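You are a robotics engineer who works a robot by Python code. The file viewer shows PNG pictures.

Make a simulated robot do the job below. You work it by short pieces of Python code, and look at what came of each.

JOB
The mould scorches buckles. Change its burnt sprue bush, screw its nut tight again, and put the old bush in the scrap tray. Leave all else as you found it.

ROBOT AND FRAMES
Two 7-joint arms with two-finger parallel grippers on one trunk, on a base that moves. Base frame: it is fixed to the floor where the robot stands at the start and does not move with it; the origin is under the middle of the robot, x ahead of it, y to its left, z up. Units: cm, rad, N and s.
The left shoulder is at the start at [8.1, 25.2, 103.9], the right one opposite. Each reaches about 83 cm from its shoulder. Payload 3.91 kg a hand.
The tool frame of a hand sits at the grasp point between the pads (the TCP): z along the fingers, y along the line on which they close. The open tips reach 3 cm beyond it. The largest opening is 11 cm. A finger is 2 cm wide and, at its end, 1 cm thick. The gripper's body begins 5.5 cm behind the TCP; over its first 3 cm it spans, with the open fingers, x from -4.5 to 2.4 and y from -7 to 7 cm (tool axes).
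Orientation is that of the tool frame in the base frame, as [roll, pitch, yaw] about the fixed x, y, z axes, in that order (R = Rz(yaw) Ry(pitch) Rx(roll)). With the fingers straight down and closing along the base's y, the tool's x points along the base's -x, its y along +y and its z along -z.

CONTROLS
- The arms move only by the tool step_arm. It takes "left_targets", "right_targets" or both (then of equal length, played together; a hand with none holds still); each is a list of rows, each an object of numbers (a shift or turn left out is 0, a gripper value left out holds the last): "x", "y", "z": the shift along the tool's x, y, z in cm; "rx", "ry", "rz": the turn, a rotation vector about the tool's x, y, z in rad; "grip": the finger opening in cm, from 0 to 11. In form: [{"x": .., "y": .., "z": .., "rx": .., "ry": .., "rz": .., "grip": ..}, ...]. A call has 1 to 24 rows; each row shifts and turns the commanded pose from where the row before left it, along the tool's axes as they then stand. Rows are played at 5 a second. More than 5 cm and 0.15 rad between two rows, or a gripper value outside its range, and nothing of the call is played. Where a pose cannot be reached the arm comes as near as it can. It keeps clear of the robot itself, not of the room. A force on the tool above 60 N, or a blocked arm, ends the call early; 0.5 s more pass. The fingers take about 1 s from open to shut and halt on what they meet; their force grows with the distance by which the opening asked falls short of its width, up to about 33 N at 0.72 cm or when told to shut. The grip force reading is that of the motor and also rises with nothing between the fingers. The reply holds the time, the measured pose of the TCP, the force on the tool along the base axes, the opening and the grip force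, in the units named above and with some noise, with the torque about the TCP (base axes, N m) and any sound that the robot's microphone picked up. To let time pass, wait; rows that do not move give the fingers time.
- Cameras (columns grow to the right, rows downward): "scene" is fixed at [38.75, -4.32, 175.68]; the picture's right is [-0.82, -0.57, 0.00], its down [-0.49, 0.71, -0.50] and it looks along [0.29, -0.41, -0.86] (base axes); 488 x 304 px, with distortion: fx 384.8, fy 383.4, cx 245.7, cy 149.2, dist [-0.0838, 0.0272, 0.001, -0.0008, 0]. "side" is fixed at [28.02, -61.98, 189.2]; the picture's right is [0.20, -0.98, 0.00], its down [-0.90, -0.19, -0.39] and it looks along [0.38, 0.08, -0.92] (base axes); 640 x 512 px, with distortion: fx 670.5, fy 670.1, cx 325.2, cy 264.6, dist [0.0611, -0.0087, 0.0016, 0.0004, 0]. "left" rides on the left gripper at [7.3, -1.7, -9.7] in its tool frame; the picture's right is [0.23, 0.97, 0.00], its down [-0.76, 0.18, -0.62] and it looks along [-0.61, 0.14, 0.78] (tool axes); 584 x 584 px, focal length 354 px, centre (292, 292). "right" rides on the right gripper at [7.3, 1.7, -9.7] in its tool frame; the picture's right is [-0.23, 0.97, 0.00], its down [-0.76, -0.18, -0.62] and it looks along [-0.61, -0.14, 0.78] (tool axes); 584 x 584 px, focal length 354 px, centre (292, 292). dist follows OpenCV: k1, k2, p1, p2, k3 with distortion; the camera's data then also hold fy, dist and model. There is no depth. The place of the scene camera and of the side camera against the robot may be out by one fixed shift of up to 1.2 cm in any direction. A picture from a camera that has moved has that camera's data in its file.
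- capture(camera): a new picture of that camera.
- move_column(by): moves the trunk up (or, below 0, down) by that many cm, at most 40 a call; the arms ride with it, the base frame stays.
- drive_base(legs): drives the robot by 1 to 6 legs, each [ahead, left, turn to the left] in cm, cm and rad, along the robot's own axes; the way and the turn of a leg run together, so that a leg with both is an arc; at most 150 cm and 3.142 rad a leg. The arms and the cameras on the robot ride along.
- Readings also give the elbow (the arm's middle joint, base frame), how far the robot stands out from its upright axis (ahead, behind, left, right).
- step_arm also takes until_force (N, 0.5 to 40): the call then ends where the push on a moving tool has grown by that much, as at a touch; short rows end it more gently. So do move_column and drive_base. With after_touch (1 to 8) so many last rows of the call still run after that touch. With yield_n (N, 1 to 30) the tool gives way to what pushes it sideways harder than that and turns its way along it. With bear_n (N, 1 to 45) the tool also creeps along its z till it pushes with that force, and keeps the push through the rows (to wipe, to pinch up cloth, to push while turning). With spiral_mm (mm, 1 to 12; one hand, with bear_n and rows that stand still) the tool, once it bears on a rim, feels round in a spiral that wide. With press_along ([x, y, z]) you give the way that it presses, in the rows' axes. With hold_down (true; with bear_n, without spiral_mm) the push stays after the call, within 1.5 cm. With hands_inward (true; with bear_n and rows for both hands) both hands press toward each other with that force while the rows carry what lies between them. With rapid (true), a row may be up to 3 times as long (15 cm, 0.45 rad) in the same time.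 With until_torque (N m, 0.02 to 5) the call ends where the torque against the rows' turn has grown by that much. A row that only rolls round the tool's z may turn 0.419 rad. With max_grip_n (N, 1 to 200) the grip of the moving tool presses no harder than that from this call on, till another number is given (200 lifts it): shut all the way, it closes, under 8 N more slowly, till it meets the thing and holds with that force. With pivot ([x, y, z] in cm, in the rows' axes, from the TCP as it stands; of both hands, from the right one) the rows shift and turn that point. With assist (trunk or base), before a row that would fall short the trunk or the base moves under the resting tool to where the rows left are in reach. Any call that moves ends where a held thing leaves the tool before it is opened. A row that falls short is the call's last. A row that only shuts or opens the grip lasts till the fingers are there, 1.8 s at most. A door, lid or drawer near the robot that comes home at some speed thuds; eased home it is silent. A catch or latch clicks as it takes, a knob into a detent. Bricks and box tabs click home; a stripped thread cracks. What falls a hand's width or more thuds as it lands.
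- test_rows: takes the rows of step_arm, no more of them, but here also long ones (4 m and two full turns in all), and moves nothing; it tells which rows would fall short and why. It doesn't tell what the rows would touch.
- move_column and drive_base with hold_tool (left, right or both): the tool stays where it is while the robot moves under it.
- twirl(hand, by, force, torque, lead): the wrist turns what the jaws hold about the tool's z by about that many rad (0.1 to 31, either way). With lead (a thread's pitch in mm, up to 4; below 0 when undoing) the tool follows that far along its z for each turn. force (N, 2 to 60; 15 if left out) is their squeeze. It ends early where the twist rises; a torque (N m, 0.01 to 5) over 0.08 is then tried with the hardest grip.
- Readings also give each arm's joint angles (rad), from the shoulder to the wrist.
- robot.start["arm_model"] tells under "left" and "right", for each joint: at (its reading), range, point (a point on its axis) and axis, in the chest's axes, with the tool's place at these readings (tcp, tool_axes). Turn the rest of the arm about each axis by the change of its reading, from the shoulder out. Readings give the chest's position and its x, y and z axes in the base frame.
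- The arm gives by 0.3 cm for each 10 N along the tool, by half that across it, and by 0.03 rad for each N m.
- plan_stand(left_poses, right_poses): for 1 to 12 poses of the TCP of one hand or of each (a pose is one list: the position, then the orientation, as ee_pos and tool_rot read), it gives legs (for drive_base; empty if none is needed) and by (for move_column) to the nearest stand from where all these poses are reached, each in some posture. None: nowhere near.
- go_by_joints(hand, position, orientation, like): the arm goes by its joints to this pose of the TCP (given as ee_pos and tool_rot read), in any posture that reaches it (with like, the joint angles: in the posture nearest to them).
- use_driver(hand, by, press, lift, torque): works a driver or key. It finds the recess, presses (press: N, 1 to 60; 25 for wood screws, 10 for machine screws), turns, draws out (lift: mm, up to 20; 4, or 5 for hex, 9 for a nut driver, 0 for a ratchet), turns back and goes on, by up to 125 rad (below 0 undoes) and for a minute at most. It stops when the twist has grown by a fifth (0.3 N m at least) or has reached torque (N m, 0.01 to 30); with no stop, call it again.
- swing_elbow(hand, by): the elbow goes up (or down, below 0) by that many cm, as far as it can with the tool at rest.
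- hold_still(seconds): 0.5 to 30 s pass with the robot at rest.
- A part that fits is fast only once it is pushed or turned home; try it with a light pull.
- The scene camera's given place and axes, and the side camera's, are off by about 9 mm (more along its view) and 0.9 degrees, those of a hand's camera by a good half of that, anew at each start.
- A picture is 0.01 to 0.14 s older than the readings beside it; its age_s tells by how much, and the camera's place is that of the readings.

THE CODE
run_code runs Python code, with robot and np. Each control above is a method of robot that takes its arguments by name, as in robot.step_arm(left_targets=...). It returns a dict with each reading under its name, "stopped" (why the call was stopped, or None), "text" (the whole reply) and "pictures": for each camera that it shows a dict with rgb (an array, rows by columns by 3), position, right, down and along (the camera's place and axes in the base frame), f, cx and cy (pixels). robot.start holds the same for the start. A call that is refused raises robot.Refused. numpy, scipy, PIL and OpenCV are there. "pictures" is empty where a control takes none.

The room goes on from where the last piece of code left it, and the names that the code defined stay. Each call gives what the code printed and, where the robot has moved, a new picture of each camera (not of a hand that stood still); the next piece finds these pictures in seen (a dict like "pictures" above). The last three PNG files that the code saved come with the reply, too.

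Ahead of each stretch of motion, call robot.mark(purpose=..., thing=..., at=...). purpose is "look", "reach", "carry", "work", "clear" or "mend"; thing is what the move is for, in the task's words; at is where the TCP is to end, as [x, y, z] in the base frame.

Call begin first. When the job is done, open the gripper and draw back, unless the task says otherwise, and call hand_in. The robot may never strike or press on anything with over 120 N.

Request:
begin()

```text
The code runs in /workdir/runs/start0.
time_s: 0.0
left_ee_pos: [42.58, -7.36, 103.21]
left_tool_rot: [3.141, 0.0, -3.141]
left_force: [-0.1, -0.5, 0.6]
left_moment: [0.02, 0.01, 0.03]
left_opening: 10.99
left_grasp_force: 0.0
left_joint angles: [2.335, -0.033, -1.206, 1.506, -1.407, 1.936, -1.538]
left_elbow: [40.51, 21.26, 110.9]
right_ee_pos: [36.37, -48.73, 108.43]
right_tool_rot: [-3.142, 0.0, 3.141]
right_force: [-1.1, -0.5, 0.1]
right_moment: [0.02, 0.01, -0.03]
right_opening: 10.96
right_grasp_force: 0.0
right_joint angles: [0.759, 1.888, 0.311, 1.838, 2.03, -1.93, 0.375]
right_elbow: [9.25, -56.64, 115.28]
trunk travel left (down, up): [-30.0, 21.4]
robot x, y, heading: [0.05, -0.07, 0.002]
stands out: [48.7, 31.6, 31.3, 63.8]
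chest position: [6.43, -0.01, 104.98]
chest axes: [[0.8328, 0.0, -0.5536], [0.0, 1.0, 0.0], [0.5536, 0.0, 0.8328]]
at 0 s; pictures: scene, right, left, side
```

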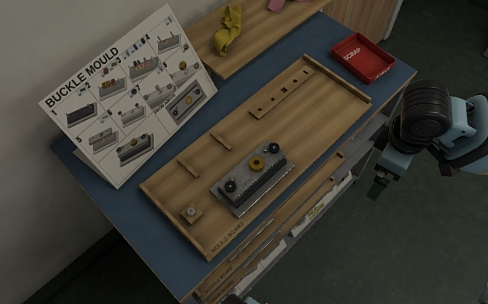

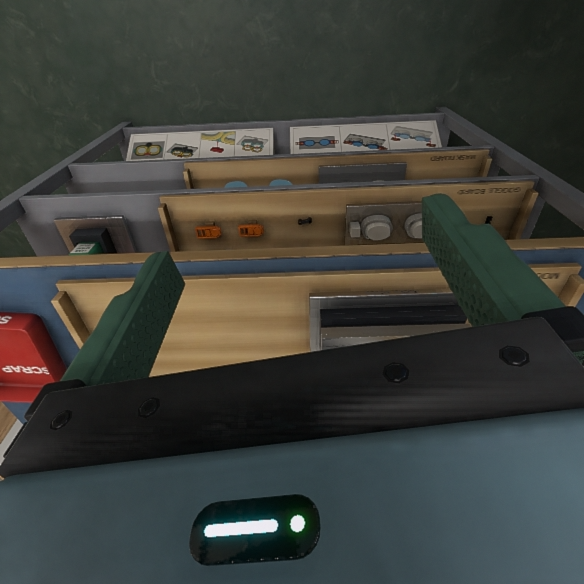

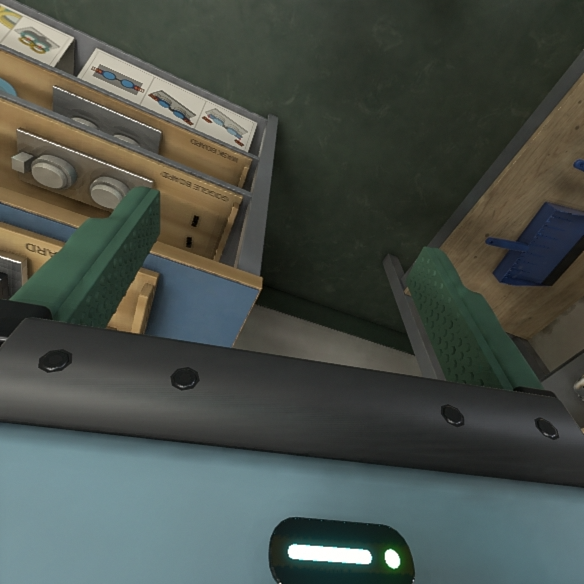

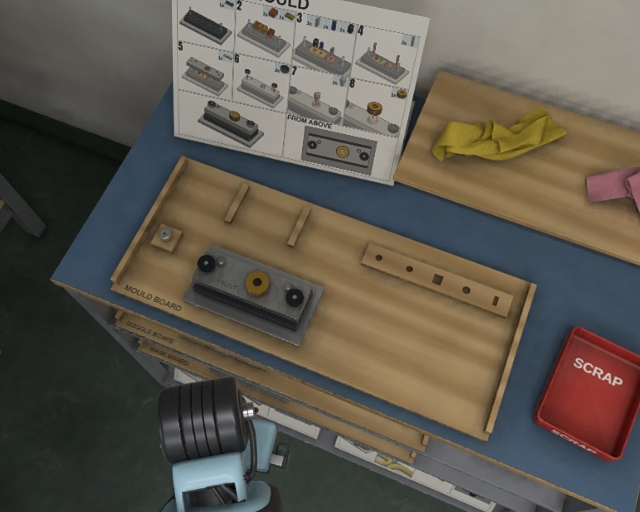

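```python
from PIL import Image
import cv2, os
S=robot.start
print(S.keys())
for k,v in S['pictures'].items():
    print(k,{a:(b if a!='rgb' else b.shape) for a,b in v.items()})
def crop(p,box,s,name):
    im=Image.fromarray(p['rgb']).crop(box)
    im=im.resize((im.width*s,im.height*s),Image.LANCZOS); im.save(name)
P=S['pictures']
crop(P['side'],(160,0,440,190),5,'a.png')
crop(P['side'],(130,200,340,360),6,'b.png')
crop(P['scene'],(30,0,320,250),5,'c.png')
print(S['arm_model'])
```

```text
dict_keys(['stopped', 'text', 'time_s', 'left_ee_pos', 'left_tool_rot', 'left_force', 'left_moment', 'left_opening', 'left_grasp_force', 'left_joint angles', 'left_elbow', 'right_ee_pos', 'right_tool_rot', 'right_force', 'right_moment', 'right_opening', 'right_grasp_force', 'right_joint angles', 'right_elbow', 'trunk travel left (down, up)', 'robot x, y, heading', 'stands out', 'chest position', 'chest axes', 'pictures', 'arm_model'])
scene {'position': array([ 38.75,  -4.32, 175.68]), 'right': array([-0.8207, -0.5714,  0.    ]), 'down': array([-0.4932,  0.7084, -0.5049]), 'along': array([ 0.2885, -0.4144, -0.8632]), 'f': 384.8, 'cx': 245.7, 'cy': 149.2, 'fy': 383.4, 'dist': array([-0.0838,  0.0272,  0.001 , -0.0008,  0.    ]), 'model': 'radial', 'age_s': 0.046, 'rgb': (304, 488, 3)}
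right {'position': array([ 28.95, -46.96, 118.14]), 'right': array([ 2.276e-01,  9.737e-01, -2.000e-04]), 'down': array([ 0.7617, -0.1778,  0.6231]), 'along': array([ 0.6068, -0.142 , -0.7821]), 'f': 353.8, 'cx': 292.0, 'cy': 292.0, 'age_s': 0.031, 'rgb': (584, 584, 3)}
left {'position': array([ 35.23,  -9.03, 112.92]), 'right': array([-2.285e-01,  9.736e-01,  8.000e-04]), 'down': array([0.761 , 0.1781, 0.6238]), 'along': array([ 0.6072,  0.1431, -0.7815]), 'f': 353.8, 'cx': 292.0, 'cy': 292.0, 'age_s': 0.024, 'rgb': (584, 584, 3)}
side {'position': array([ 28.02, -61.98, 189.2 ]), 'right': array([ 0.2044, -0.9789,  0.    ]), 'down': array([-0.9001, -0.1879, -0.393 ]), 'along': array([ 0.3847,  0.0803, -0.9195]), 'f': 670.5, 'cx': 325.2, 'cy': 264.6, 'fy': 670.1, 'dist': array([ 0.0611, -0.0087,  0.0016,  0.0004,  0.    ]), 'model': 'radial', 'age_s': 0.027, 'rgb': (512, 640, 3)}
{'left': {'at': [2.33473, -0.03264, -1.20567, 1.50552, -1.40604, 1.93557, -1.53851], 'range': [[-1.15192, 2.96706], [-0.40143, 2.56563], [-2.56563, 2.56563], [0.03491, 2.51327], [-2.86234, 2.86234], [-2.00713, 2.00713], [-3.00197, 3.00197]], 'point': [[2.0, 18.2, 0.0], [2.0, 25.2, 0.0], [9.21, 24.87, 6.9], [25.21, 21.31, 23.72], [25.25, 12.22, 28.51], [20.63, -7.29, 34.38], [23.67, -7.29, 29.8]], 'axis': [[0.0, -1.0, 0.0], [-0.6917, 0.0, 0.7222], [-0.7218, 0.0327, -0.6913], [0.6377, -0.3568, -0.6827], [0.2214, 0.9337, -0.2813], [0.8324, -0.0306, 0.5533], [-0.5536, 0.0, 0.8328]], 'slides': [False, False, False, False, False, False, False], 'tcp': [31.15, -7.29, 18.56], 'tool_axes': [[-0.8328, -0.0017, -0.5536], [-0.0014, 1.0, -0.001], [0.5536, 0.0, -0.8328]]}, 'right': {'at': [0.75852, 1.88827, 0.31032, 1.83853, 2.03017, -1.92946, 0.37577], 'range': [[-1.15192, 2.96706], [-0.40143, 2.56563], [-2.56563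, 2.56563], [0.03491, 2.51327], [-2.86234, 2.86234], [-2.00713, 2.00713], [-3.00197, 3.00197]], 'point': [[2.0, -18.2, 0.0], [2.0, -25.2, 0.0], [-0.14, -34.69, 2.26], [-3.67, -56.53, 10.14], [1.32, -55.83, 19.1], [12.41, -48.66, 35.28], [15.45, -48.66, 30.7]], 'axis': [[0.0, -1.0, 0.0], [-0.7259, 0.0, -0.6878], [-0.2147, -0.95, 0.2266], [-0.8439, 0.2973, 0.4466], [0.5309, 0.3432, 0.7748], [0.3051, -0.9304, 0.2031], [0.5539, -0.0001, -0.8326]], 'slides': [False, False, False, False, False, False, False], 'tcp': [22.93, -48.66, 19.46], 'tool_axes': [[-0.8326, 0.0004, -0.5539], [0.0004, 1.0, 0.0001], [0.5539, -0.0001, -0.8326]]}}
at 0 s; pictures: a.png, b.png, c.png
```

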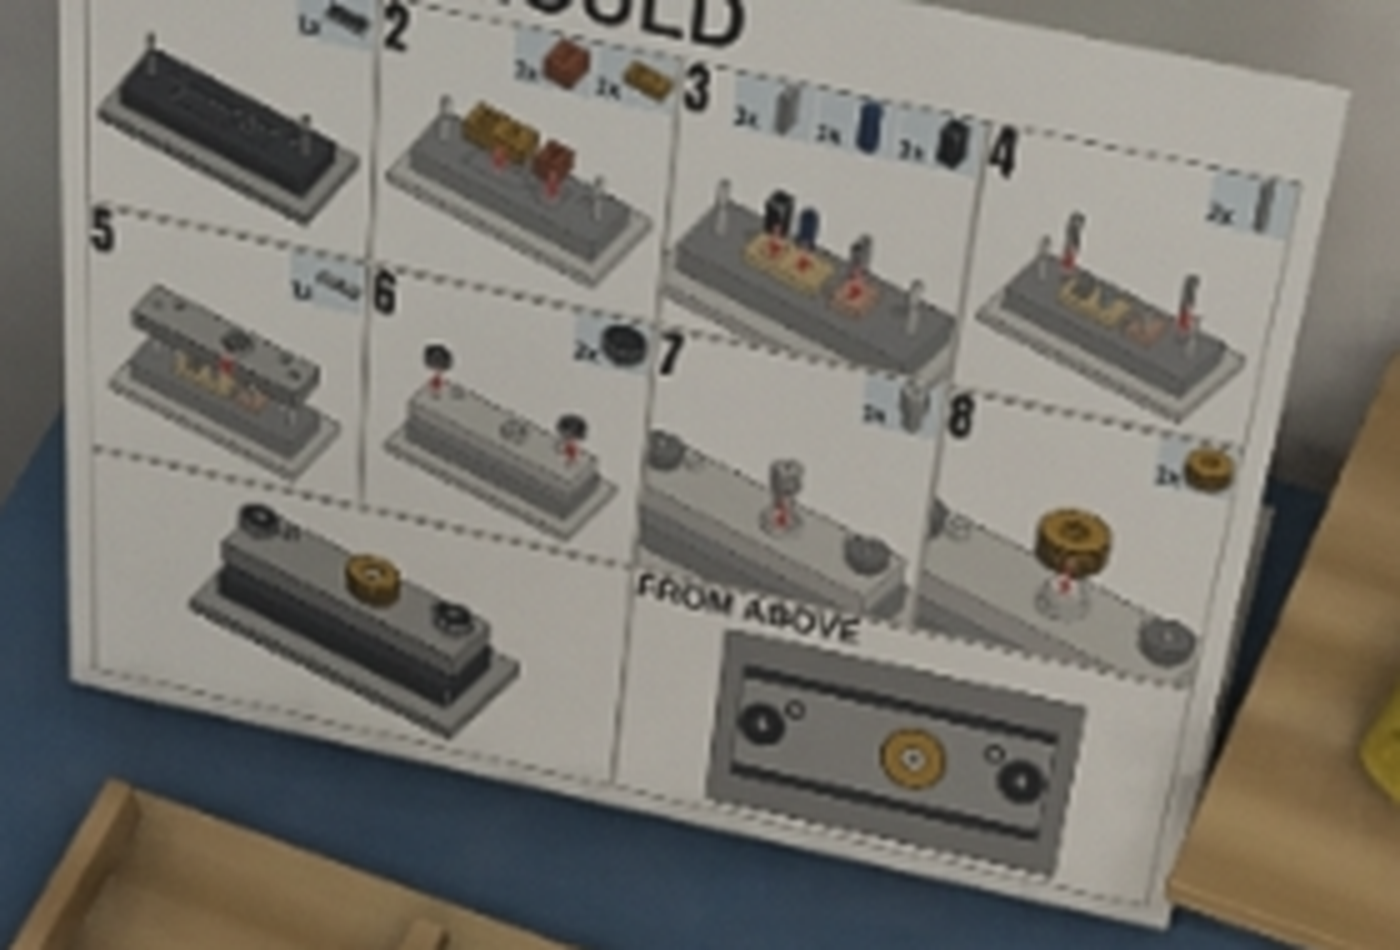

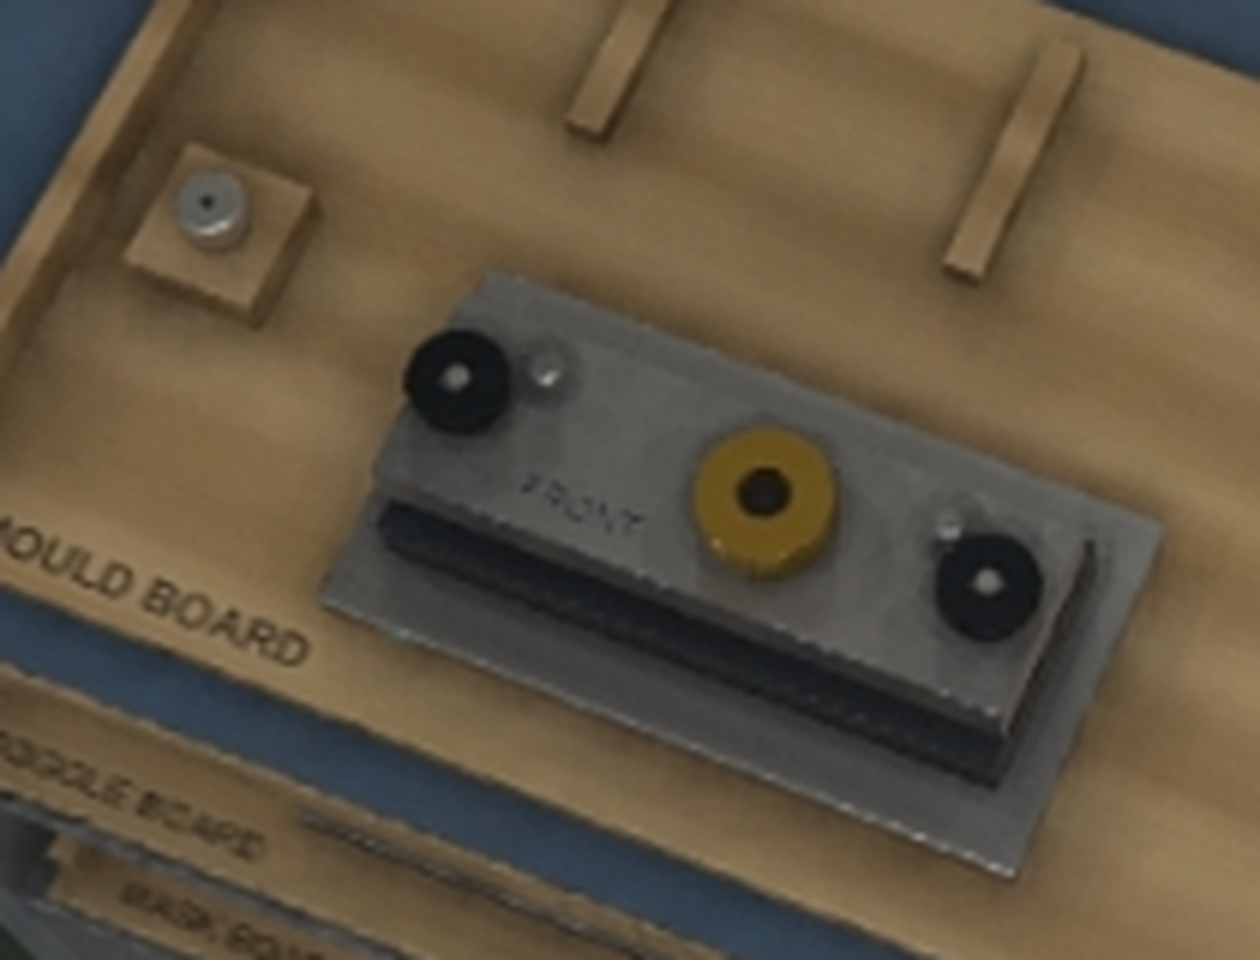

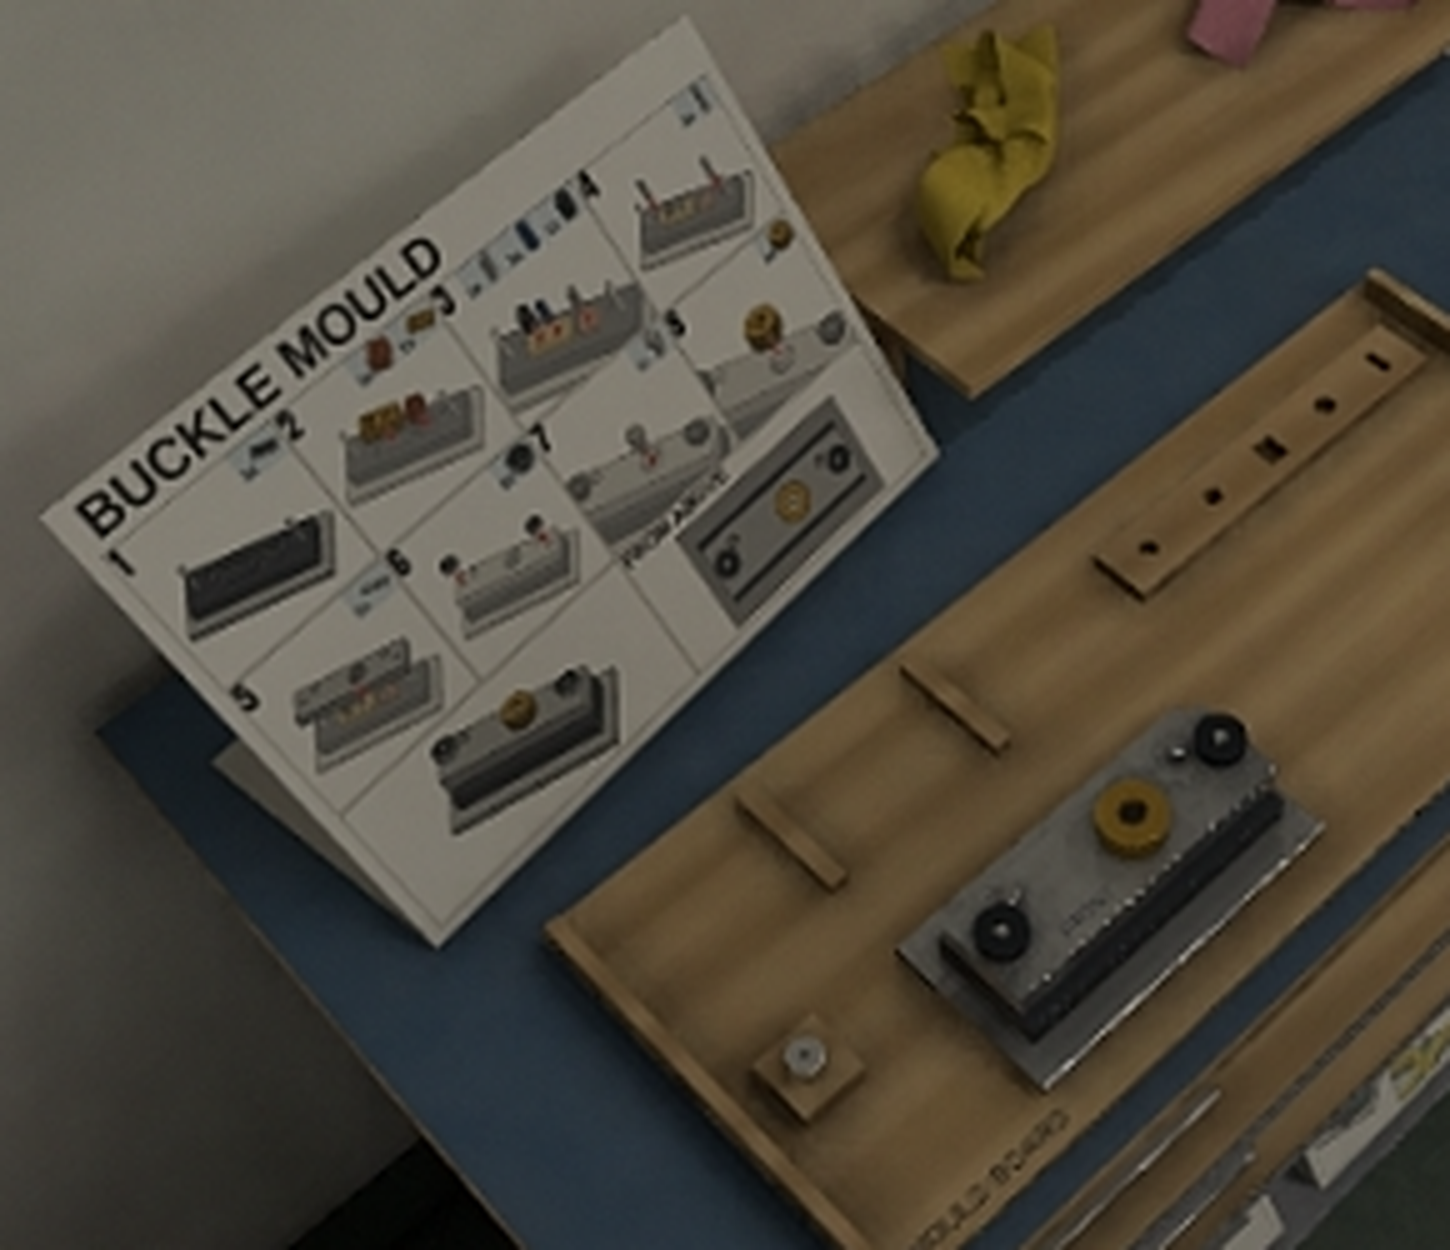

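```python
def avg(cam,n=8):
    ps=[robot.capture(camera=cam)['pictures'][cam] for _ in range(n)]
    p=dict(ps[-1]); p['rgb']=np.clip(np.mean([q['rgb'].astype(float) for q in ps],0),0,255).astype(np.uint8)
    for k in ['position','right','down','along']:
        p[k]=np.mean([q[k] for q in ps],0)
    return p
A={c:avg(c) for c in ['scene','side','left','right']}
def KD(p):
    K=np.array([[p['f'],0,p['cx']],[0,p.get('fy',p['f']),p['cy']],[0,0,1.]])
    return K,np.array(p.get('dist',np.zeros(5)),float)
def ray(p,uv):
    K,D=KD(p)
    x,y=cv2.undistortPoints(np.array([[uv]],float),K,D)[0,0]
    d=x*np.array(p['right'])+y*np.array(p['down'])+np.array(p['along'])
    return np.array(p['position'],float),d/np.linalg.norm(d)
def proj(p,X):
    K,D=KD(p)
    X=np.atleast_2d(np.array(X,float))-p['position']
    Xc=np.stack([X@p['right'],X@p['down'],X@p['along']],1)
    return cv2.projectPoints(Xc,np.zeros(3),np.zeros(3),K,D)[0][:,0]
def tri(obs):
    M=np.zeros((3,3));b=np.zeros(3);rs=[ray(p,uv) for p,uv in obs]
    for o,d in rs:
        Q=np.eye(3)-np.outer(d,d);M+=Q;b+=Q@o
    X=np.linalg.solve(M,b)
    return X,[round(float(np.linalg.norm(np.cross(X-o,d))),2) for o,d in rs]
def onz(p,uv,z):
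    o,d=ray(p,uv);return o+d*(z-o[2])/d[2]
def zoom(p,box,s,name,gain=1.0,marks=None,grid=10):
    im=np.clip(p['rgb'].astype(float)*gain,0,255).astype(np.uint8)[box[1]:box[3],box[0]:box[2]]
    im=cv2.resize(im,None,fx=s,fy=s,interpolation=cv2.INTER_CUBIC)
    if grid:
        for u in range((box[0]//grid+1)*grid,box[2],grid):
            x=int((u-box[0]+.5)*s);cv2.line(im,(x,0),(x,8),(255,255,0),1);cv2.putText(im,str(u),(x-12,20),0,.35,(255,255,0),1)
        for v in range((box[1]//grid+1)*grid,box[3],grid):
            y=int((v-box[1]+.5)*s);cv2.line(im,(0,y),(8,y),(255,255,0),1);cv2.putText(im,str(v),(10,y+4),0,.35,(255,255,0),1)
    if marks is not None:
        for u,v in marks:
            cv2.circle(im,(int((u-box[0]+.5)*s),int((v-box[1]+.5)*s)),2,(255,0,0),-1)
    Image.fromarray(im).save(name)
zoom(A['side'],(140,210,340,355),7,'a.png',1.5)
zoom(A['scene'],(170,130,310,235),10,'b.png',1.9)
zoom(A['side'],(280,70,420,170),10,'c.png',1.3)
np.set_printoptions(precision=2,suppress=True)
pts={'nut':((257,281.5),(256.3,162.0)),'knobL':((205.6,262.5),(230,185.8)),'knobR':((294.2,296.5),(273.8,147.3)),'bush':((164.2,233.3),(190.4,210.5)),
'plateFL':((183,300),(238.5,217.3)),'plateFR':((298.7,345.8),(294.5,164.8))}
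for k,(a,b) in pts.items(): print(k,*tri([(A['side'],a),(A['scene'],b)]))
```

```text
nut [ 63.33 -43.49  91.24] [0.63, 0.63]
knobL [ 65.01 -34.6   90.76] [0.62, 0.62]
knobR [ 62.13 -49.72  91.02] [0.64, 0.64]
bush [ 70.42 -25.1   86.4 ] [0.65, 0.65]
plateFL [ 60.1  -31.03  84.47] [0.66, 0.66]
plateFR [ 56.24 -51.53  84.93] [0.63, 0.63]
at 0 s; pictures: a.png, b.png, c.png
```

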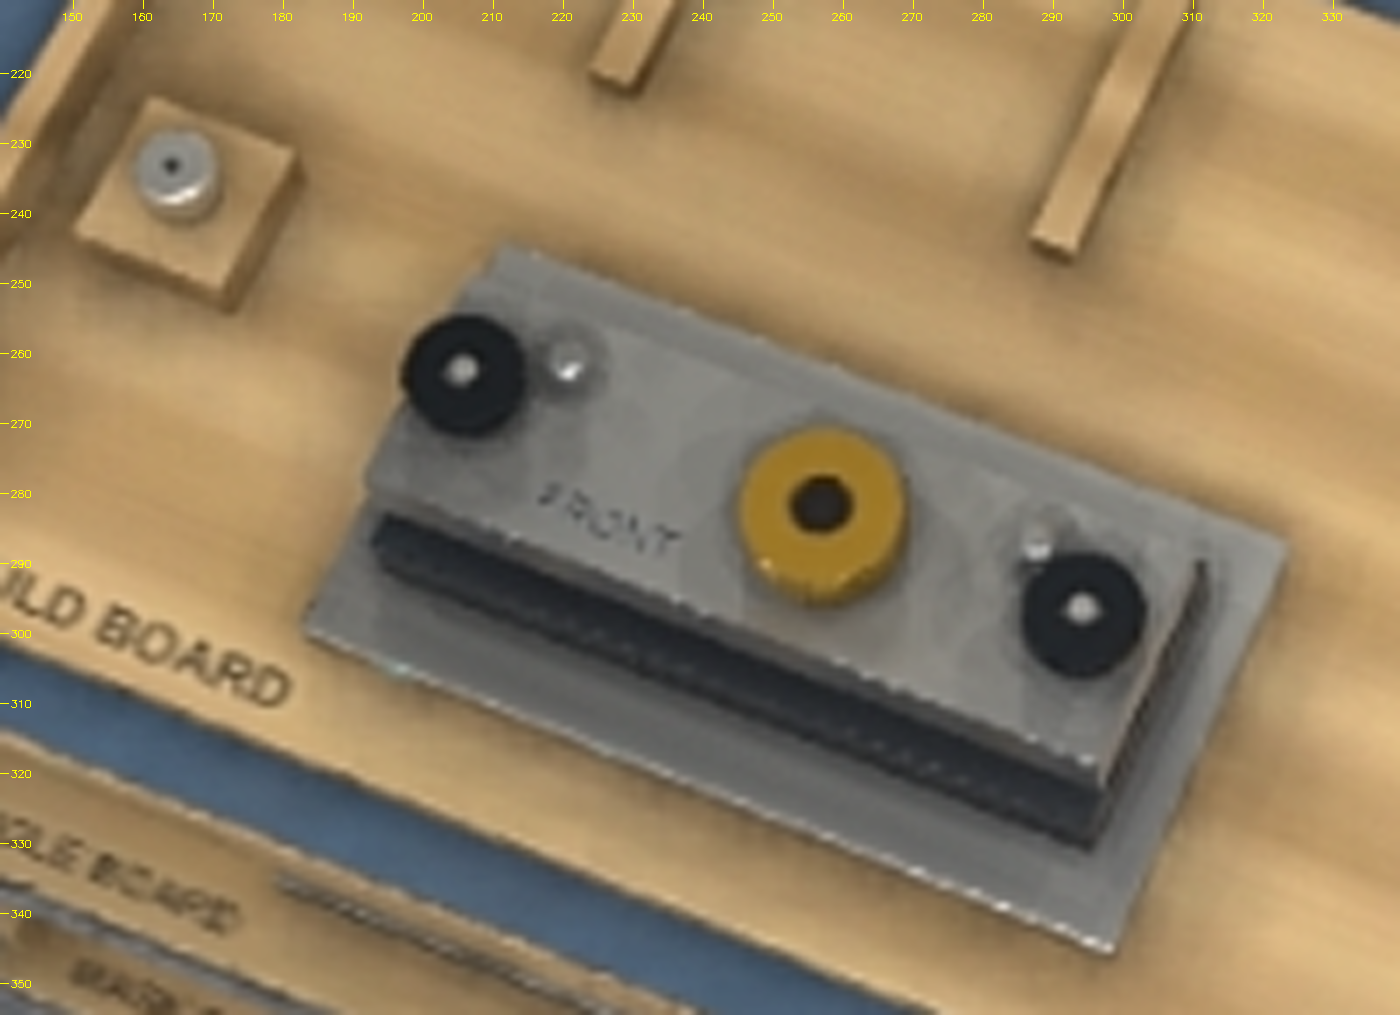

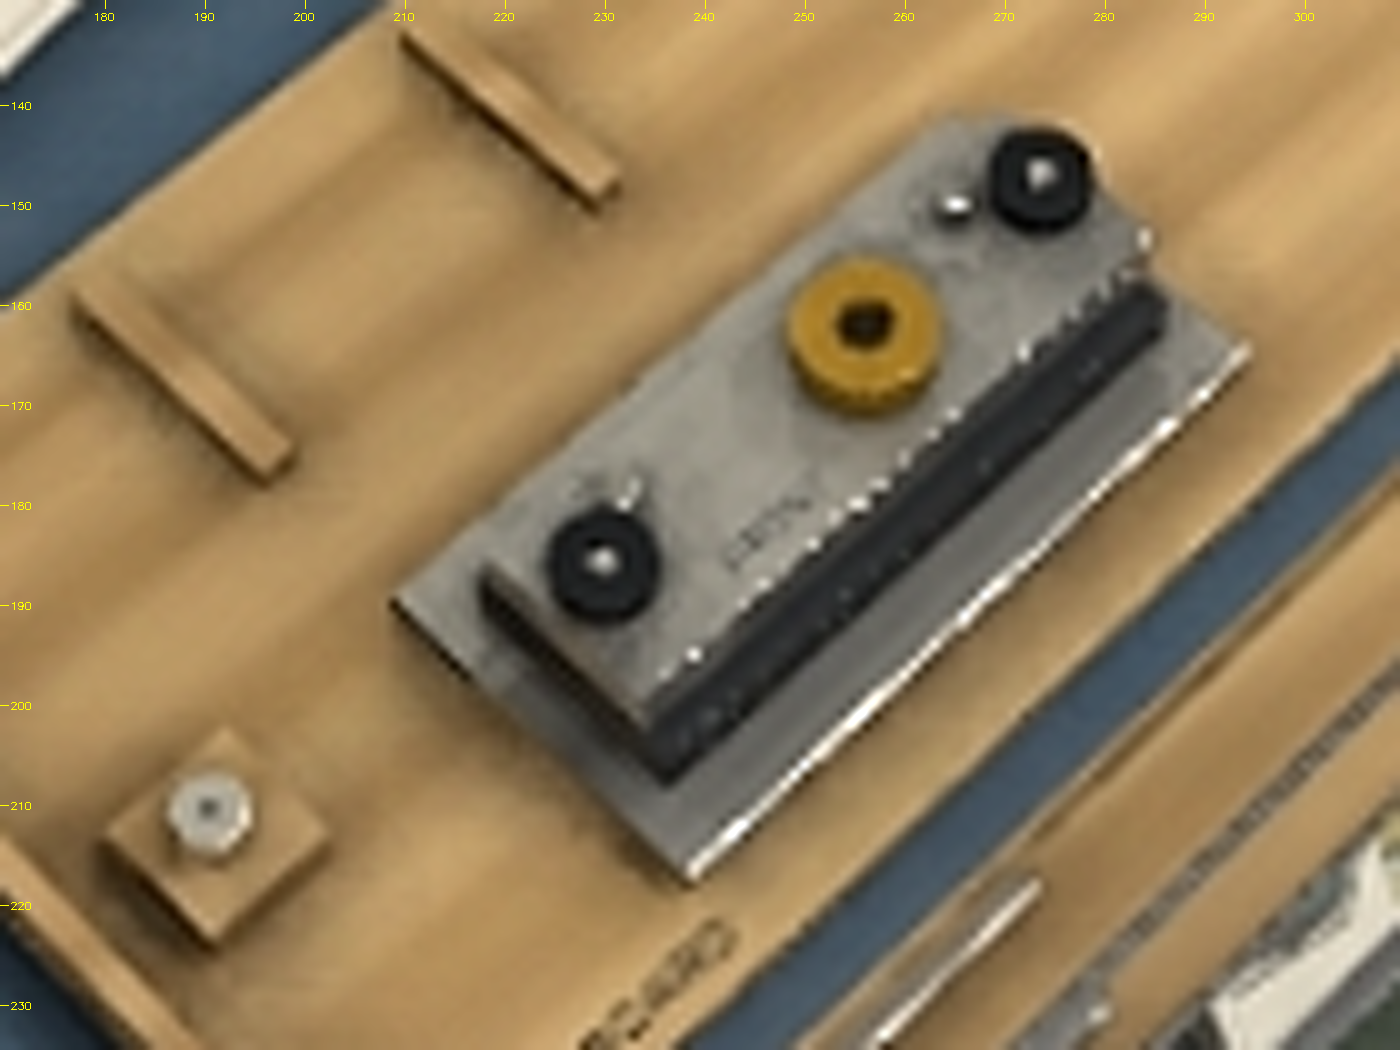

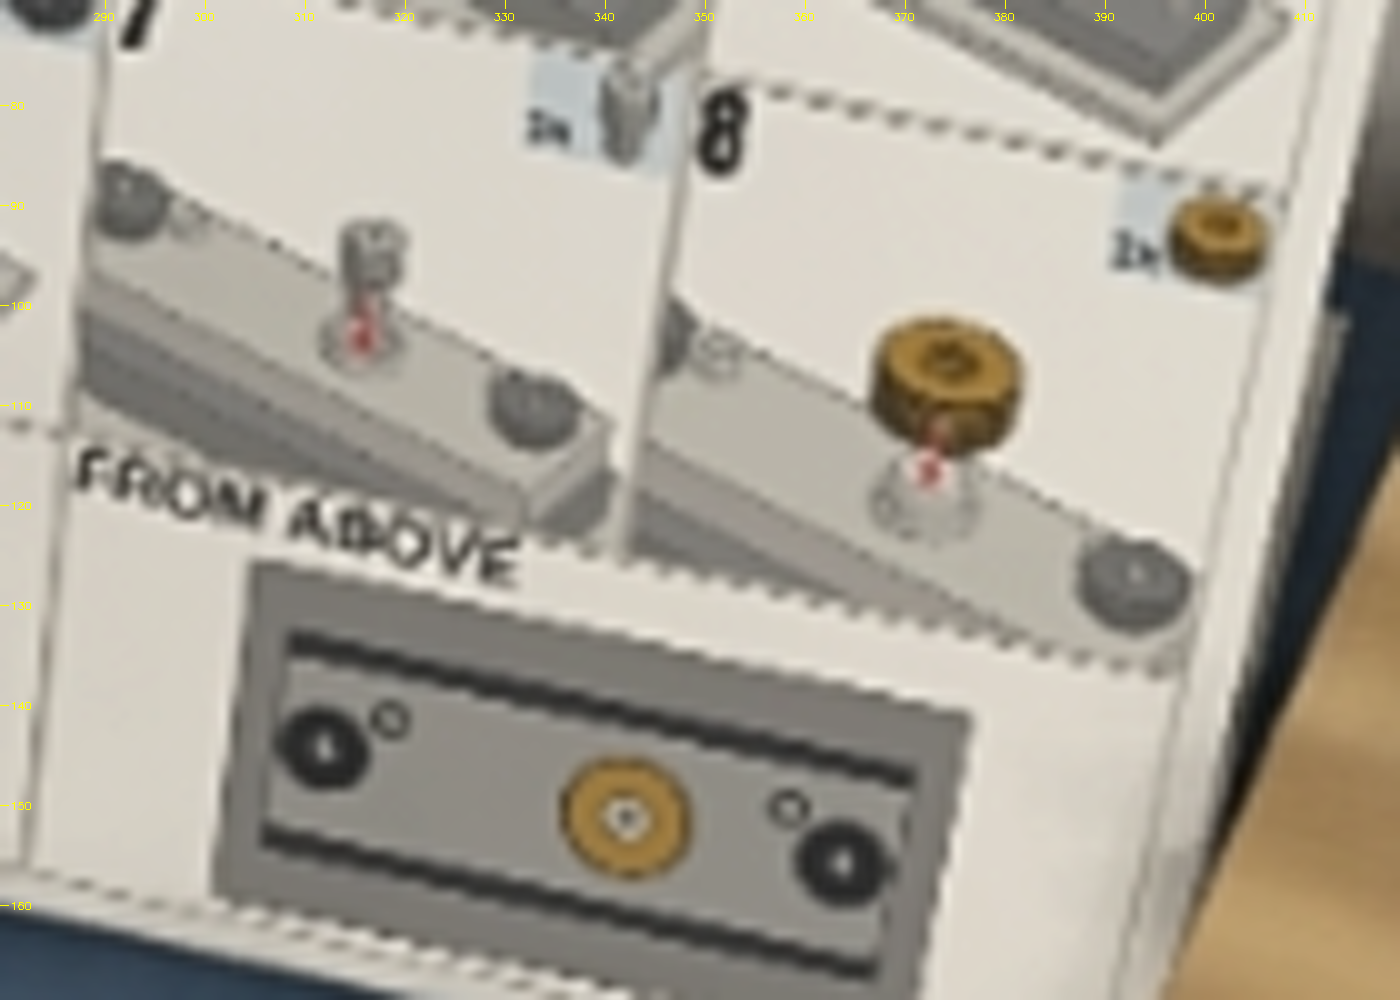

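```python
zoom(A['side'],(470,260,640,480),6,'a.png',1.4)
zoom(A['scene'],(290,10,440,130),8,'b.png',1.9)
pts={'benchFL':((52,281),None),'boardFL':((112,289),(208,260)),'boardBL':((183,156),(139.5,185.5)),'boardBR':((536,285),(305,54.5)),'boardFR':((490,434),(372,100)),
'trayBL':((574,327),(357,32.5)),'trayFL':((535,420),(395.5,59)),'trayFR':((622,461),(395.5,59)),'benchBL':((168,85),(49.5,146.5))}
for k,(a,b) in pts.items():
    print(k,onz(A['side'],a,83.), tri([(A['side'],a),(A['scene'],b)]) if b else '')
for uv in [(330,51),(357,32.5),(395.5,59),(368,84),(417,71)]: print(uv,onz(A['scene'],uv,85.5))
for uv in [(574,327),(535,420),(622,461),(595,395)]: print(uv,onz(A['side'],uv,85.5))
for uv in [(52,281),(300,394),(600,505)]: print(uv,onz(A['side'],uv,82.5))
D=[3.1416,0,3.1416]
print(robot.plan_stand(left_poses=[[63.3,-43.5,93]+D,[63.3,-43.5,102]+D],right_poses=[[63.3,-43.5,93]+D,[70.4,-25.1,88]+D,[70.4,-25.1,98]+D,[53,-98,88]+D]))
```

```text
benchFL [60.1  -8.14 83.  ] 
boardFL [ 60.74 -18.42  83.  ] (array([ 60.11, -18.38,  82.98]), [0.62, 0.62])
boardBL [ 88.43 -22.58  83.  ] (array([ 86.56, -23.27,  84.66]), [0.82, 0.82])
boardBR [ 76.08 -88.34  83.  ] (array([ 74.08, -87.52,  85.76]), [0.69, 0.69])
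boardFR [ 49.83 -83.4   83.  ] (array([ 48.43, -82.6 ,  86.27]), [0.72, 0.72])
trayBL [ 69.91 -94.97  83.  ] (array([ 61.01, -88.77, 101.88]), [1.37, 1.37])
trayFL [ 53.43 -89.96  83.  ] (array([ 47.73, -84.58, 102.62]), [0.99, 0.99])
trayFR [  50.1  -103.08   83.  ] (array([  48.88, -101.48,   86.91]), [0.41, 0.41])
benchBL [103.22 -15.26  83.  ] (array([103.2 , -16.75,  91.23]), [4.82, 4.82])
(330, 51) [ 67.62 -93.5   85.5 ]
(357, 32.5) [  64.24 -106.55   85.5 ]
(395.5, 59) [  48.63 -102.85   85.5 ]
(368, 84) [ 51.46 -87.98  85.5 ]
(417, 71) [  40.91 -102.1    85.5 ]
(574, 327) [ 68.93 -94.19  85.5 ]
(535, 420) [ 52.83 -89.31  85.5 ]
(622, 461) [  49.58 -102.11   85.5 ]
(595, 395) [ 58.58 -97.91  85.5 ]
(52, 281) [60.25 -7.88 82.5 ]
(300, 394) [ 49.87 -53.31  82.5 ]
(600, 505) [  43.17 -100.28   82.5 ]
{'stopped': None, 'text': 'legs: [[22.5, -37.5, 0.0], [0.0, 0.0, 0.262]]\nby: 20.0', 'legs': [[22.5, -37.5, 0.0], [0.0, 0.0, 0.262]], 'by': 20.0, 'pictures': {}}
at 0 s; pictures: scene, side, a.png, b.png
```

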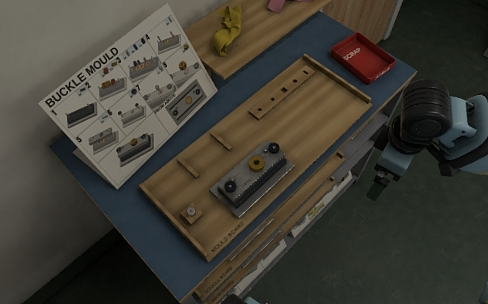

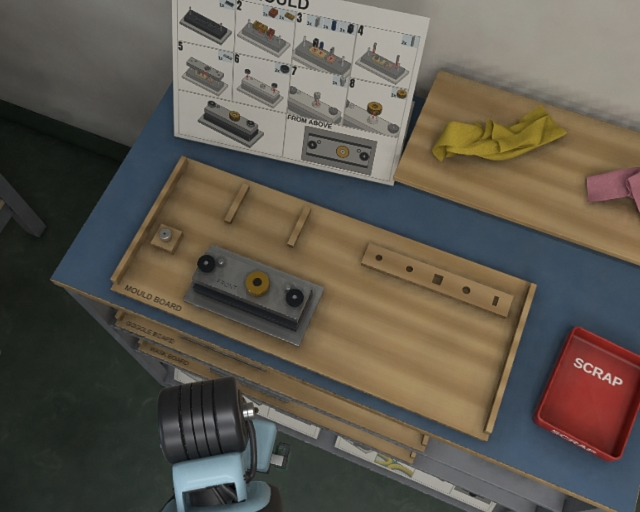

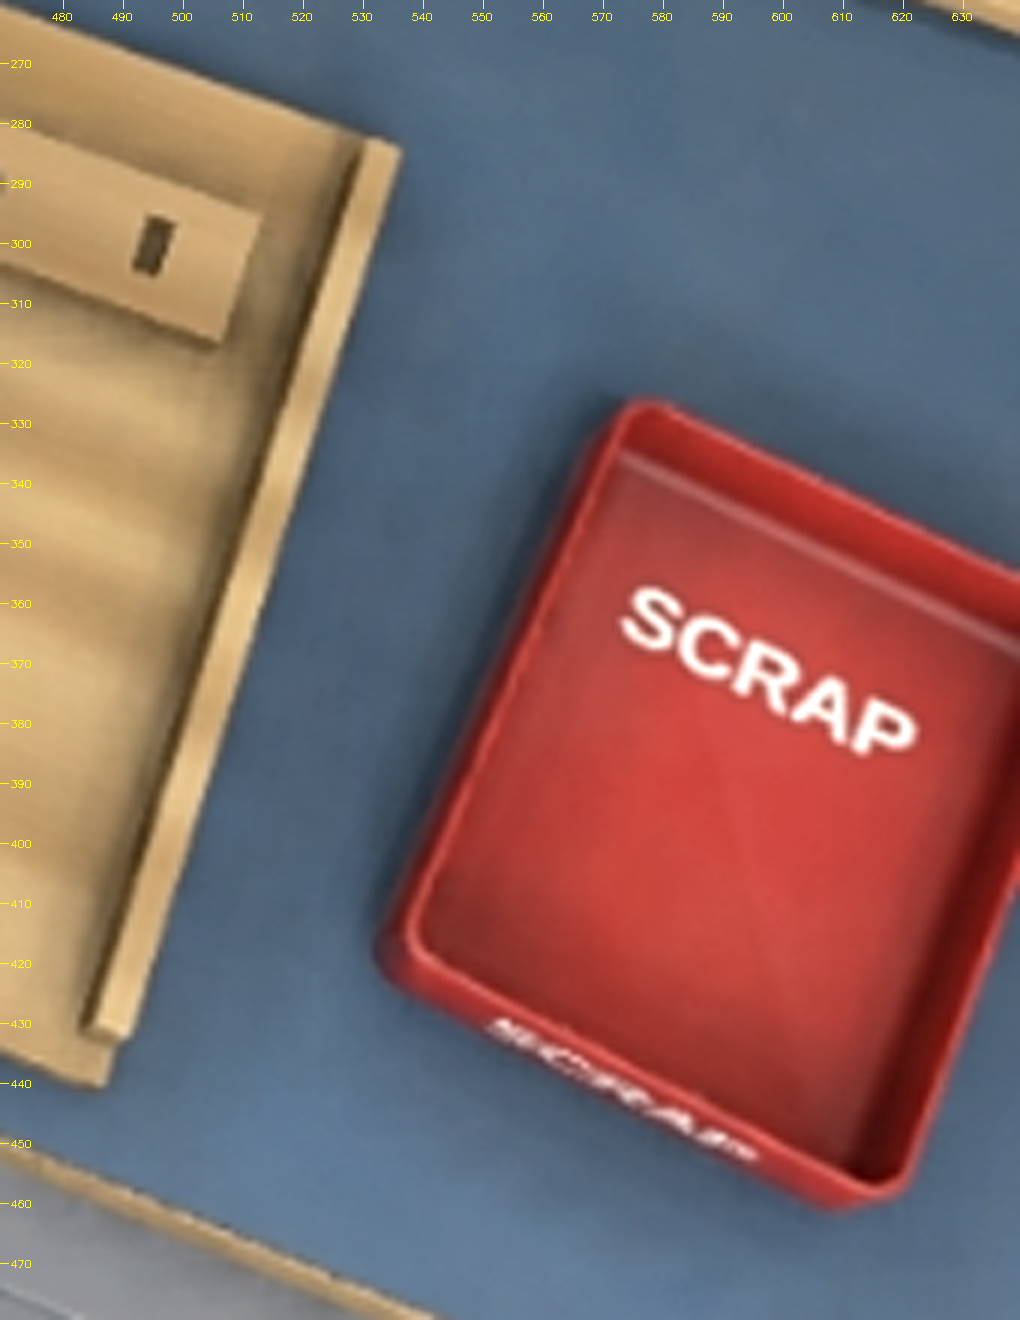

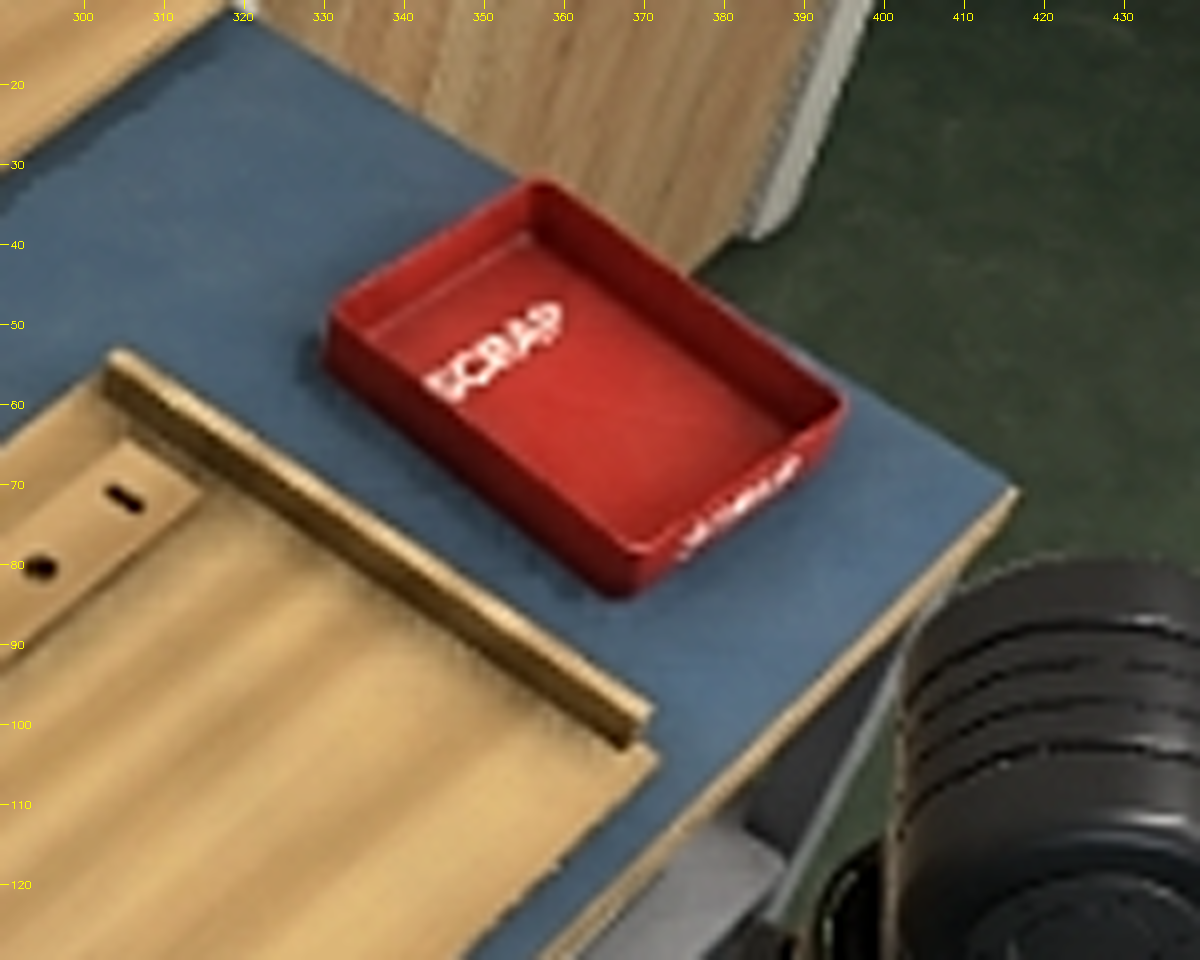

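```python
from scipy.spatial.transform import Rotation as Ro
from scipy.optimize import least_squares
AM=S['arm_model']
def fk(h,q):
    m=AM[h];R=np.eye(3);t=np.zeros(3);pts=[]
    for i in range(7):
        p=np.array(m['point'][i]);a=np.array(m['axis'][i]);a=a/np.linalg.norm(a)
        pts.append(R@p+t)
        Ri=Ro.from_rotvec(a*(q[i]-m['at'][i])).as_matrix()
        t=R@(p-Ri@p)+t;R=R@Ri
    return R@np.array(m['tcp'])+t,R@np.array(m['tool_axes']).T,np.array(pts)
C0=np.array(S['chest position']);CR0=np.array(S['chest axes']).T
for h in ['left','right']:
    p,R,pts=fk(h,AM[h]['at']);print(C0+CR0@p,(CR0@R).round(2),(C0+pts@CR0.T).round(1))
def Rz(a): return Ro.from_euler('z',a).as_matrix()
def Rdown(yaw): return Rz(yaw)@np.diag([-1.,1,-1])
def ik(h,pos,Rw,base,q0=None):
    Rb=Rz(base[2]);C=Rb@C0+[base[0],base[1],0];CR=Rb@CR0
    pt=CR.T@(np.array(pos)-C);Rt=CR.T@Rw
    rg=np.array(AM[h]['range']);q0=np.array(AM[h]['at']) if q0 is None else q0
    def f(q):
        p,R,_=fk(h,q);return np.r_[p-pt,30*Ro.from_matrix(R@Rt.T).as_rotvec(),0.03*(q-q0)]
    r=least_squares(f,np.clip(q0,rg[:,0]+.06,rg[:,1]-.06),bounds=(rg[:,0]+.05,rg[:,1]-.05))
    return r.x,np.linalg.norm(r.fun[:6]),(C+fk(h,r.x)[2]@CR.T)
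for base in [(15,-28,-0.185),(16,-28,0),(16,-32,0),(18,-25,-0.1)]:
    print(base,'gap',60.7-(0.983*base[0]-0.182*base[1]))
    for h,pos,yaw in [('left',(63.3,-43.5,93),-0.185),('left',(63.3,-43.5,102),-0.185),('right',(63.3,-43.5,93),0),('right',(70.4,-25.1,88.5),0),('right',(70.4,-25.1,99),0),('right',(57,-97,88),0),('right',(57,-97,96),0)]:
        q,e,pts=ik(h,pos,Rdown(yaw),base);print('  ',h,pos,q,round(e,2),pts[3])
```

```text
[ 42.65  -7.3  103.19] [[-1. -0. -0.]
 [-0.  1.  0.]
 [-0. -0. -1.]] [[  8.1  18.2 103.9]
 [  8.1  25.2 103.9]
 [ 17.9  24.9 105.6]
 [ 40.6  21.3 110.8]
 [ 43.2  12.2 114.7]
 [ 42.6  -7.3 122.2]
 [ 42.6  -7.3 116.7]]
[ 36.3  -48.67 108.49] [[-1.  0.  0.]
 [ 0.  1. -0.]
 [-0. -0. -1.]] [[  8.1 -18.2 103.9]
 [  8.1 -25.2 103.9]
 [  7.6 -34.7 106.9]
 [  9.  -56.5 115.5]
 [ 18.1 -55.8 120.2]
 [ 36.3 -48.7 127.5]
 [ 36.3 -48.7 122. ]]
(15, -28, -0.185) gap 40.859
   left (63.3, -43.5, 93) [ 2.19  0.01 -1.36  1.37 -1.58  1.79 -1.77] 0.0 [ 59.78 -13.53 105.49]
   left (63.3, -43.5, 102) [ 2.33 -0.04 -1.26  1.25 -1.49  1.91 -1.81] 0.0 [ 58.74 -14.83 110.53]
   right (63.3, -43.5, 93) [-0.79  2.52  1.57  1.92  1.74 -1.51  1.11] 6.59 [ 42.9  -76.23 109.32]
   right (70.4, -25.1, 88.5) [-0.93  2.52  1.57  1.99  1.58 -1.19  1.19] 23.03 [ 43.38 -76.32 105.32]
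   right (70.4, -25.1, 99) [-0.7   2.52  1.57  1.96  1.81 -1.23  1.17] 23.49 [ 42.3  -76.12 111.87]
   right (57, -97, 88) [-0.32  2.14  0.48  1.1   2.12 -1.31 -0.35] 0.0 [ 29.67 -84.21 113.44]
   right (57, -97, 96) [-0.2   2.18  0.5   1.03  2.13 -1.48 -0.38] 0.0 [ 29.39 -83.28 116.21]
(16, -28, 0) gap 39.876000000000005
   left (63.3, -43.5, 93) [ 2.22 -0.26 -1.38  1.14 -1.58  1.75 -1.92] 0.0 [ 55.41 -14.17 106.5 ]
   left (63.3, -43.5, 102) [ 2.38 -0.31 -1.28  1.   -1.51  1.87 -1.98] 0.0 [ 53.97 -15.6  111.65]
   right (63.3, -43.5, 93) [-0.45  2.52  1.16  1.94  1.95 -1.36  1.18] 0.0 [ 49.31 -70.47 117.39]
   right (70.4, -25.1, 88.5) [-0.92  2.52  1.57  1.92  1.61 -1.33  1.3 ] 14.96 [ 52.76 -70.28 105.8 ]
   right (70.4, -25.1, 99) [-0.69  2.52  1.57  1.88  1.83 -1.39  1.27] 15.58 [ 51.59 -70.28 112.2 ]
   right (57, -97, 88) [ 1.01  1.43 -0.15  1.28  1.37 -1.8  -0.27] 0.0 [ 28.85 -86.12 100.56]
   right (57, -97, 96) [ 0.4   1.81  0.2   1.22  1.79 -1.66 -0.29] 0.0 [ 28.6  -85.37 111.75]
(16, -32, 0) gap 39.148
   left (63.3, -43.5, 93) [ 2.2  -0.13 -1.37  1.32 -1.58  1.77 -1.88] 0.0 [ 56.67 -13.98 105.9 ]
   left (63.3, -43.5, 102) [ 2.35 -0.17 -1.26  1.19 -1.49  1.9  -1.92] 0.0 [ 55.61 -15.34 110.96]
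   right (63.3, -43.5, 93) [-0.78  2.52  1.57  1.94  1.77 -1.59  1.32] 1.63 [ 52.22 -74.28 109.73]
   right (70.4, -25.1, 88.5) [-0.92  2.52  1.57  1.95  1.6  -1.27  1.33] 18.16 [ 52.77 -74.28 105.62]
   right (70.4, -25.1, 99) [-0.7   2.52  1.57  1.92  1.82 -1.32  1.3 ] 18.71 [ 51.63 -74.28 112.06]
   right (57, -97, 88) [ 0.54  1.55  0.17  1.46  1.53 -1.69 -0.12] 0.0 [ 27.04 -90.49 103.47]
   right (57, -97, 96) [ 0.54  1.76  0.15  1.4   1.74 -1.71 -0.14] 0.0 [ 27.35 -89.83 110.33]
(18, -25, -0.1) gap 38.456
   left (63.3, -43.5, 93) [ 2.21 -0.2  -1.38  1.23 -1.58  1.76 -1.79] 0.0 [ 59.39 -13.44 106.21]
   left (63.3, -43.5, 102) [ 2.37 -0.25 -1.27  1.1  -1.5   1.88 -1.83] 0.0 [ 58.01 -14.66 111.36]
   right (63.3, -43.5, 93) [-0.61  2.52  1.37  1.94  1.86 -1.49  1.17] 0.0 [ 48.66 -70.61 113.69]
   right (70.4, -25.1, 88.5) [-0.92  2.52  1.57  1.98  1.61 -1.31  1.26] 16.11 [ 50.35 -70.74 105.83]
   right (70.4, -25.1, 99) [-0.68  2.52  1.57  1.94  1.84 -1.35  1.23] 16.66 [ 49.09 -70.61 112.52]
   right (57, -97, 88) [ 1.42  1.24 -0.36  1.15  1.14 -1.91 -0.41] 0.0 [ 31.09 -82.9   97.95]
   right (57, -97, 96) [ 0.05  1.98  0.35  1.08  1.98 -1.55 -0.42] 0.0 [ 30.11 -81.87 114.53]
at 0 s; pictures: none, as the robot has not moved
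```

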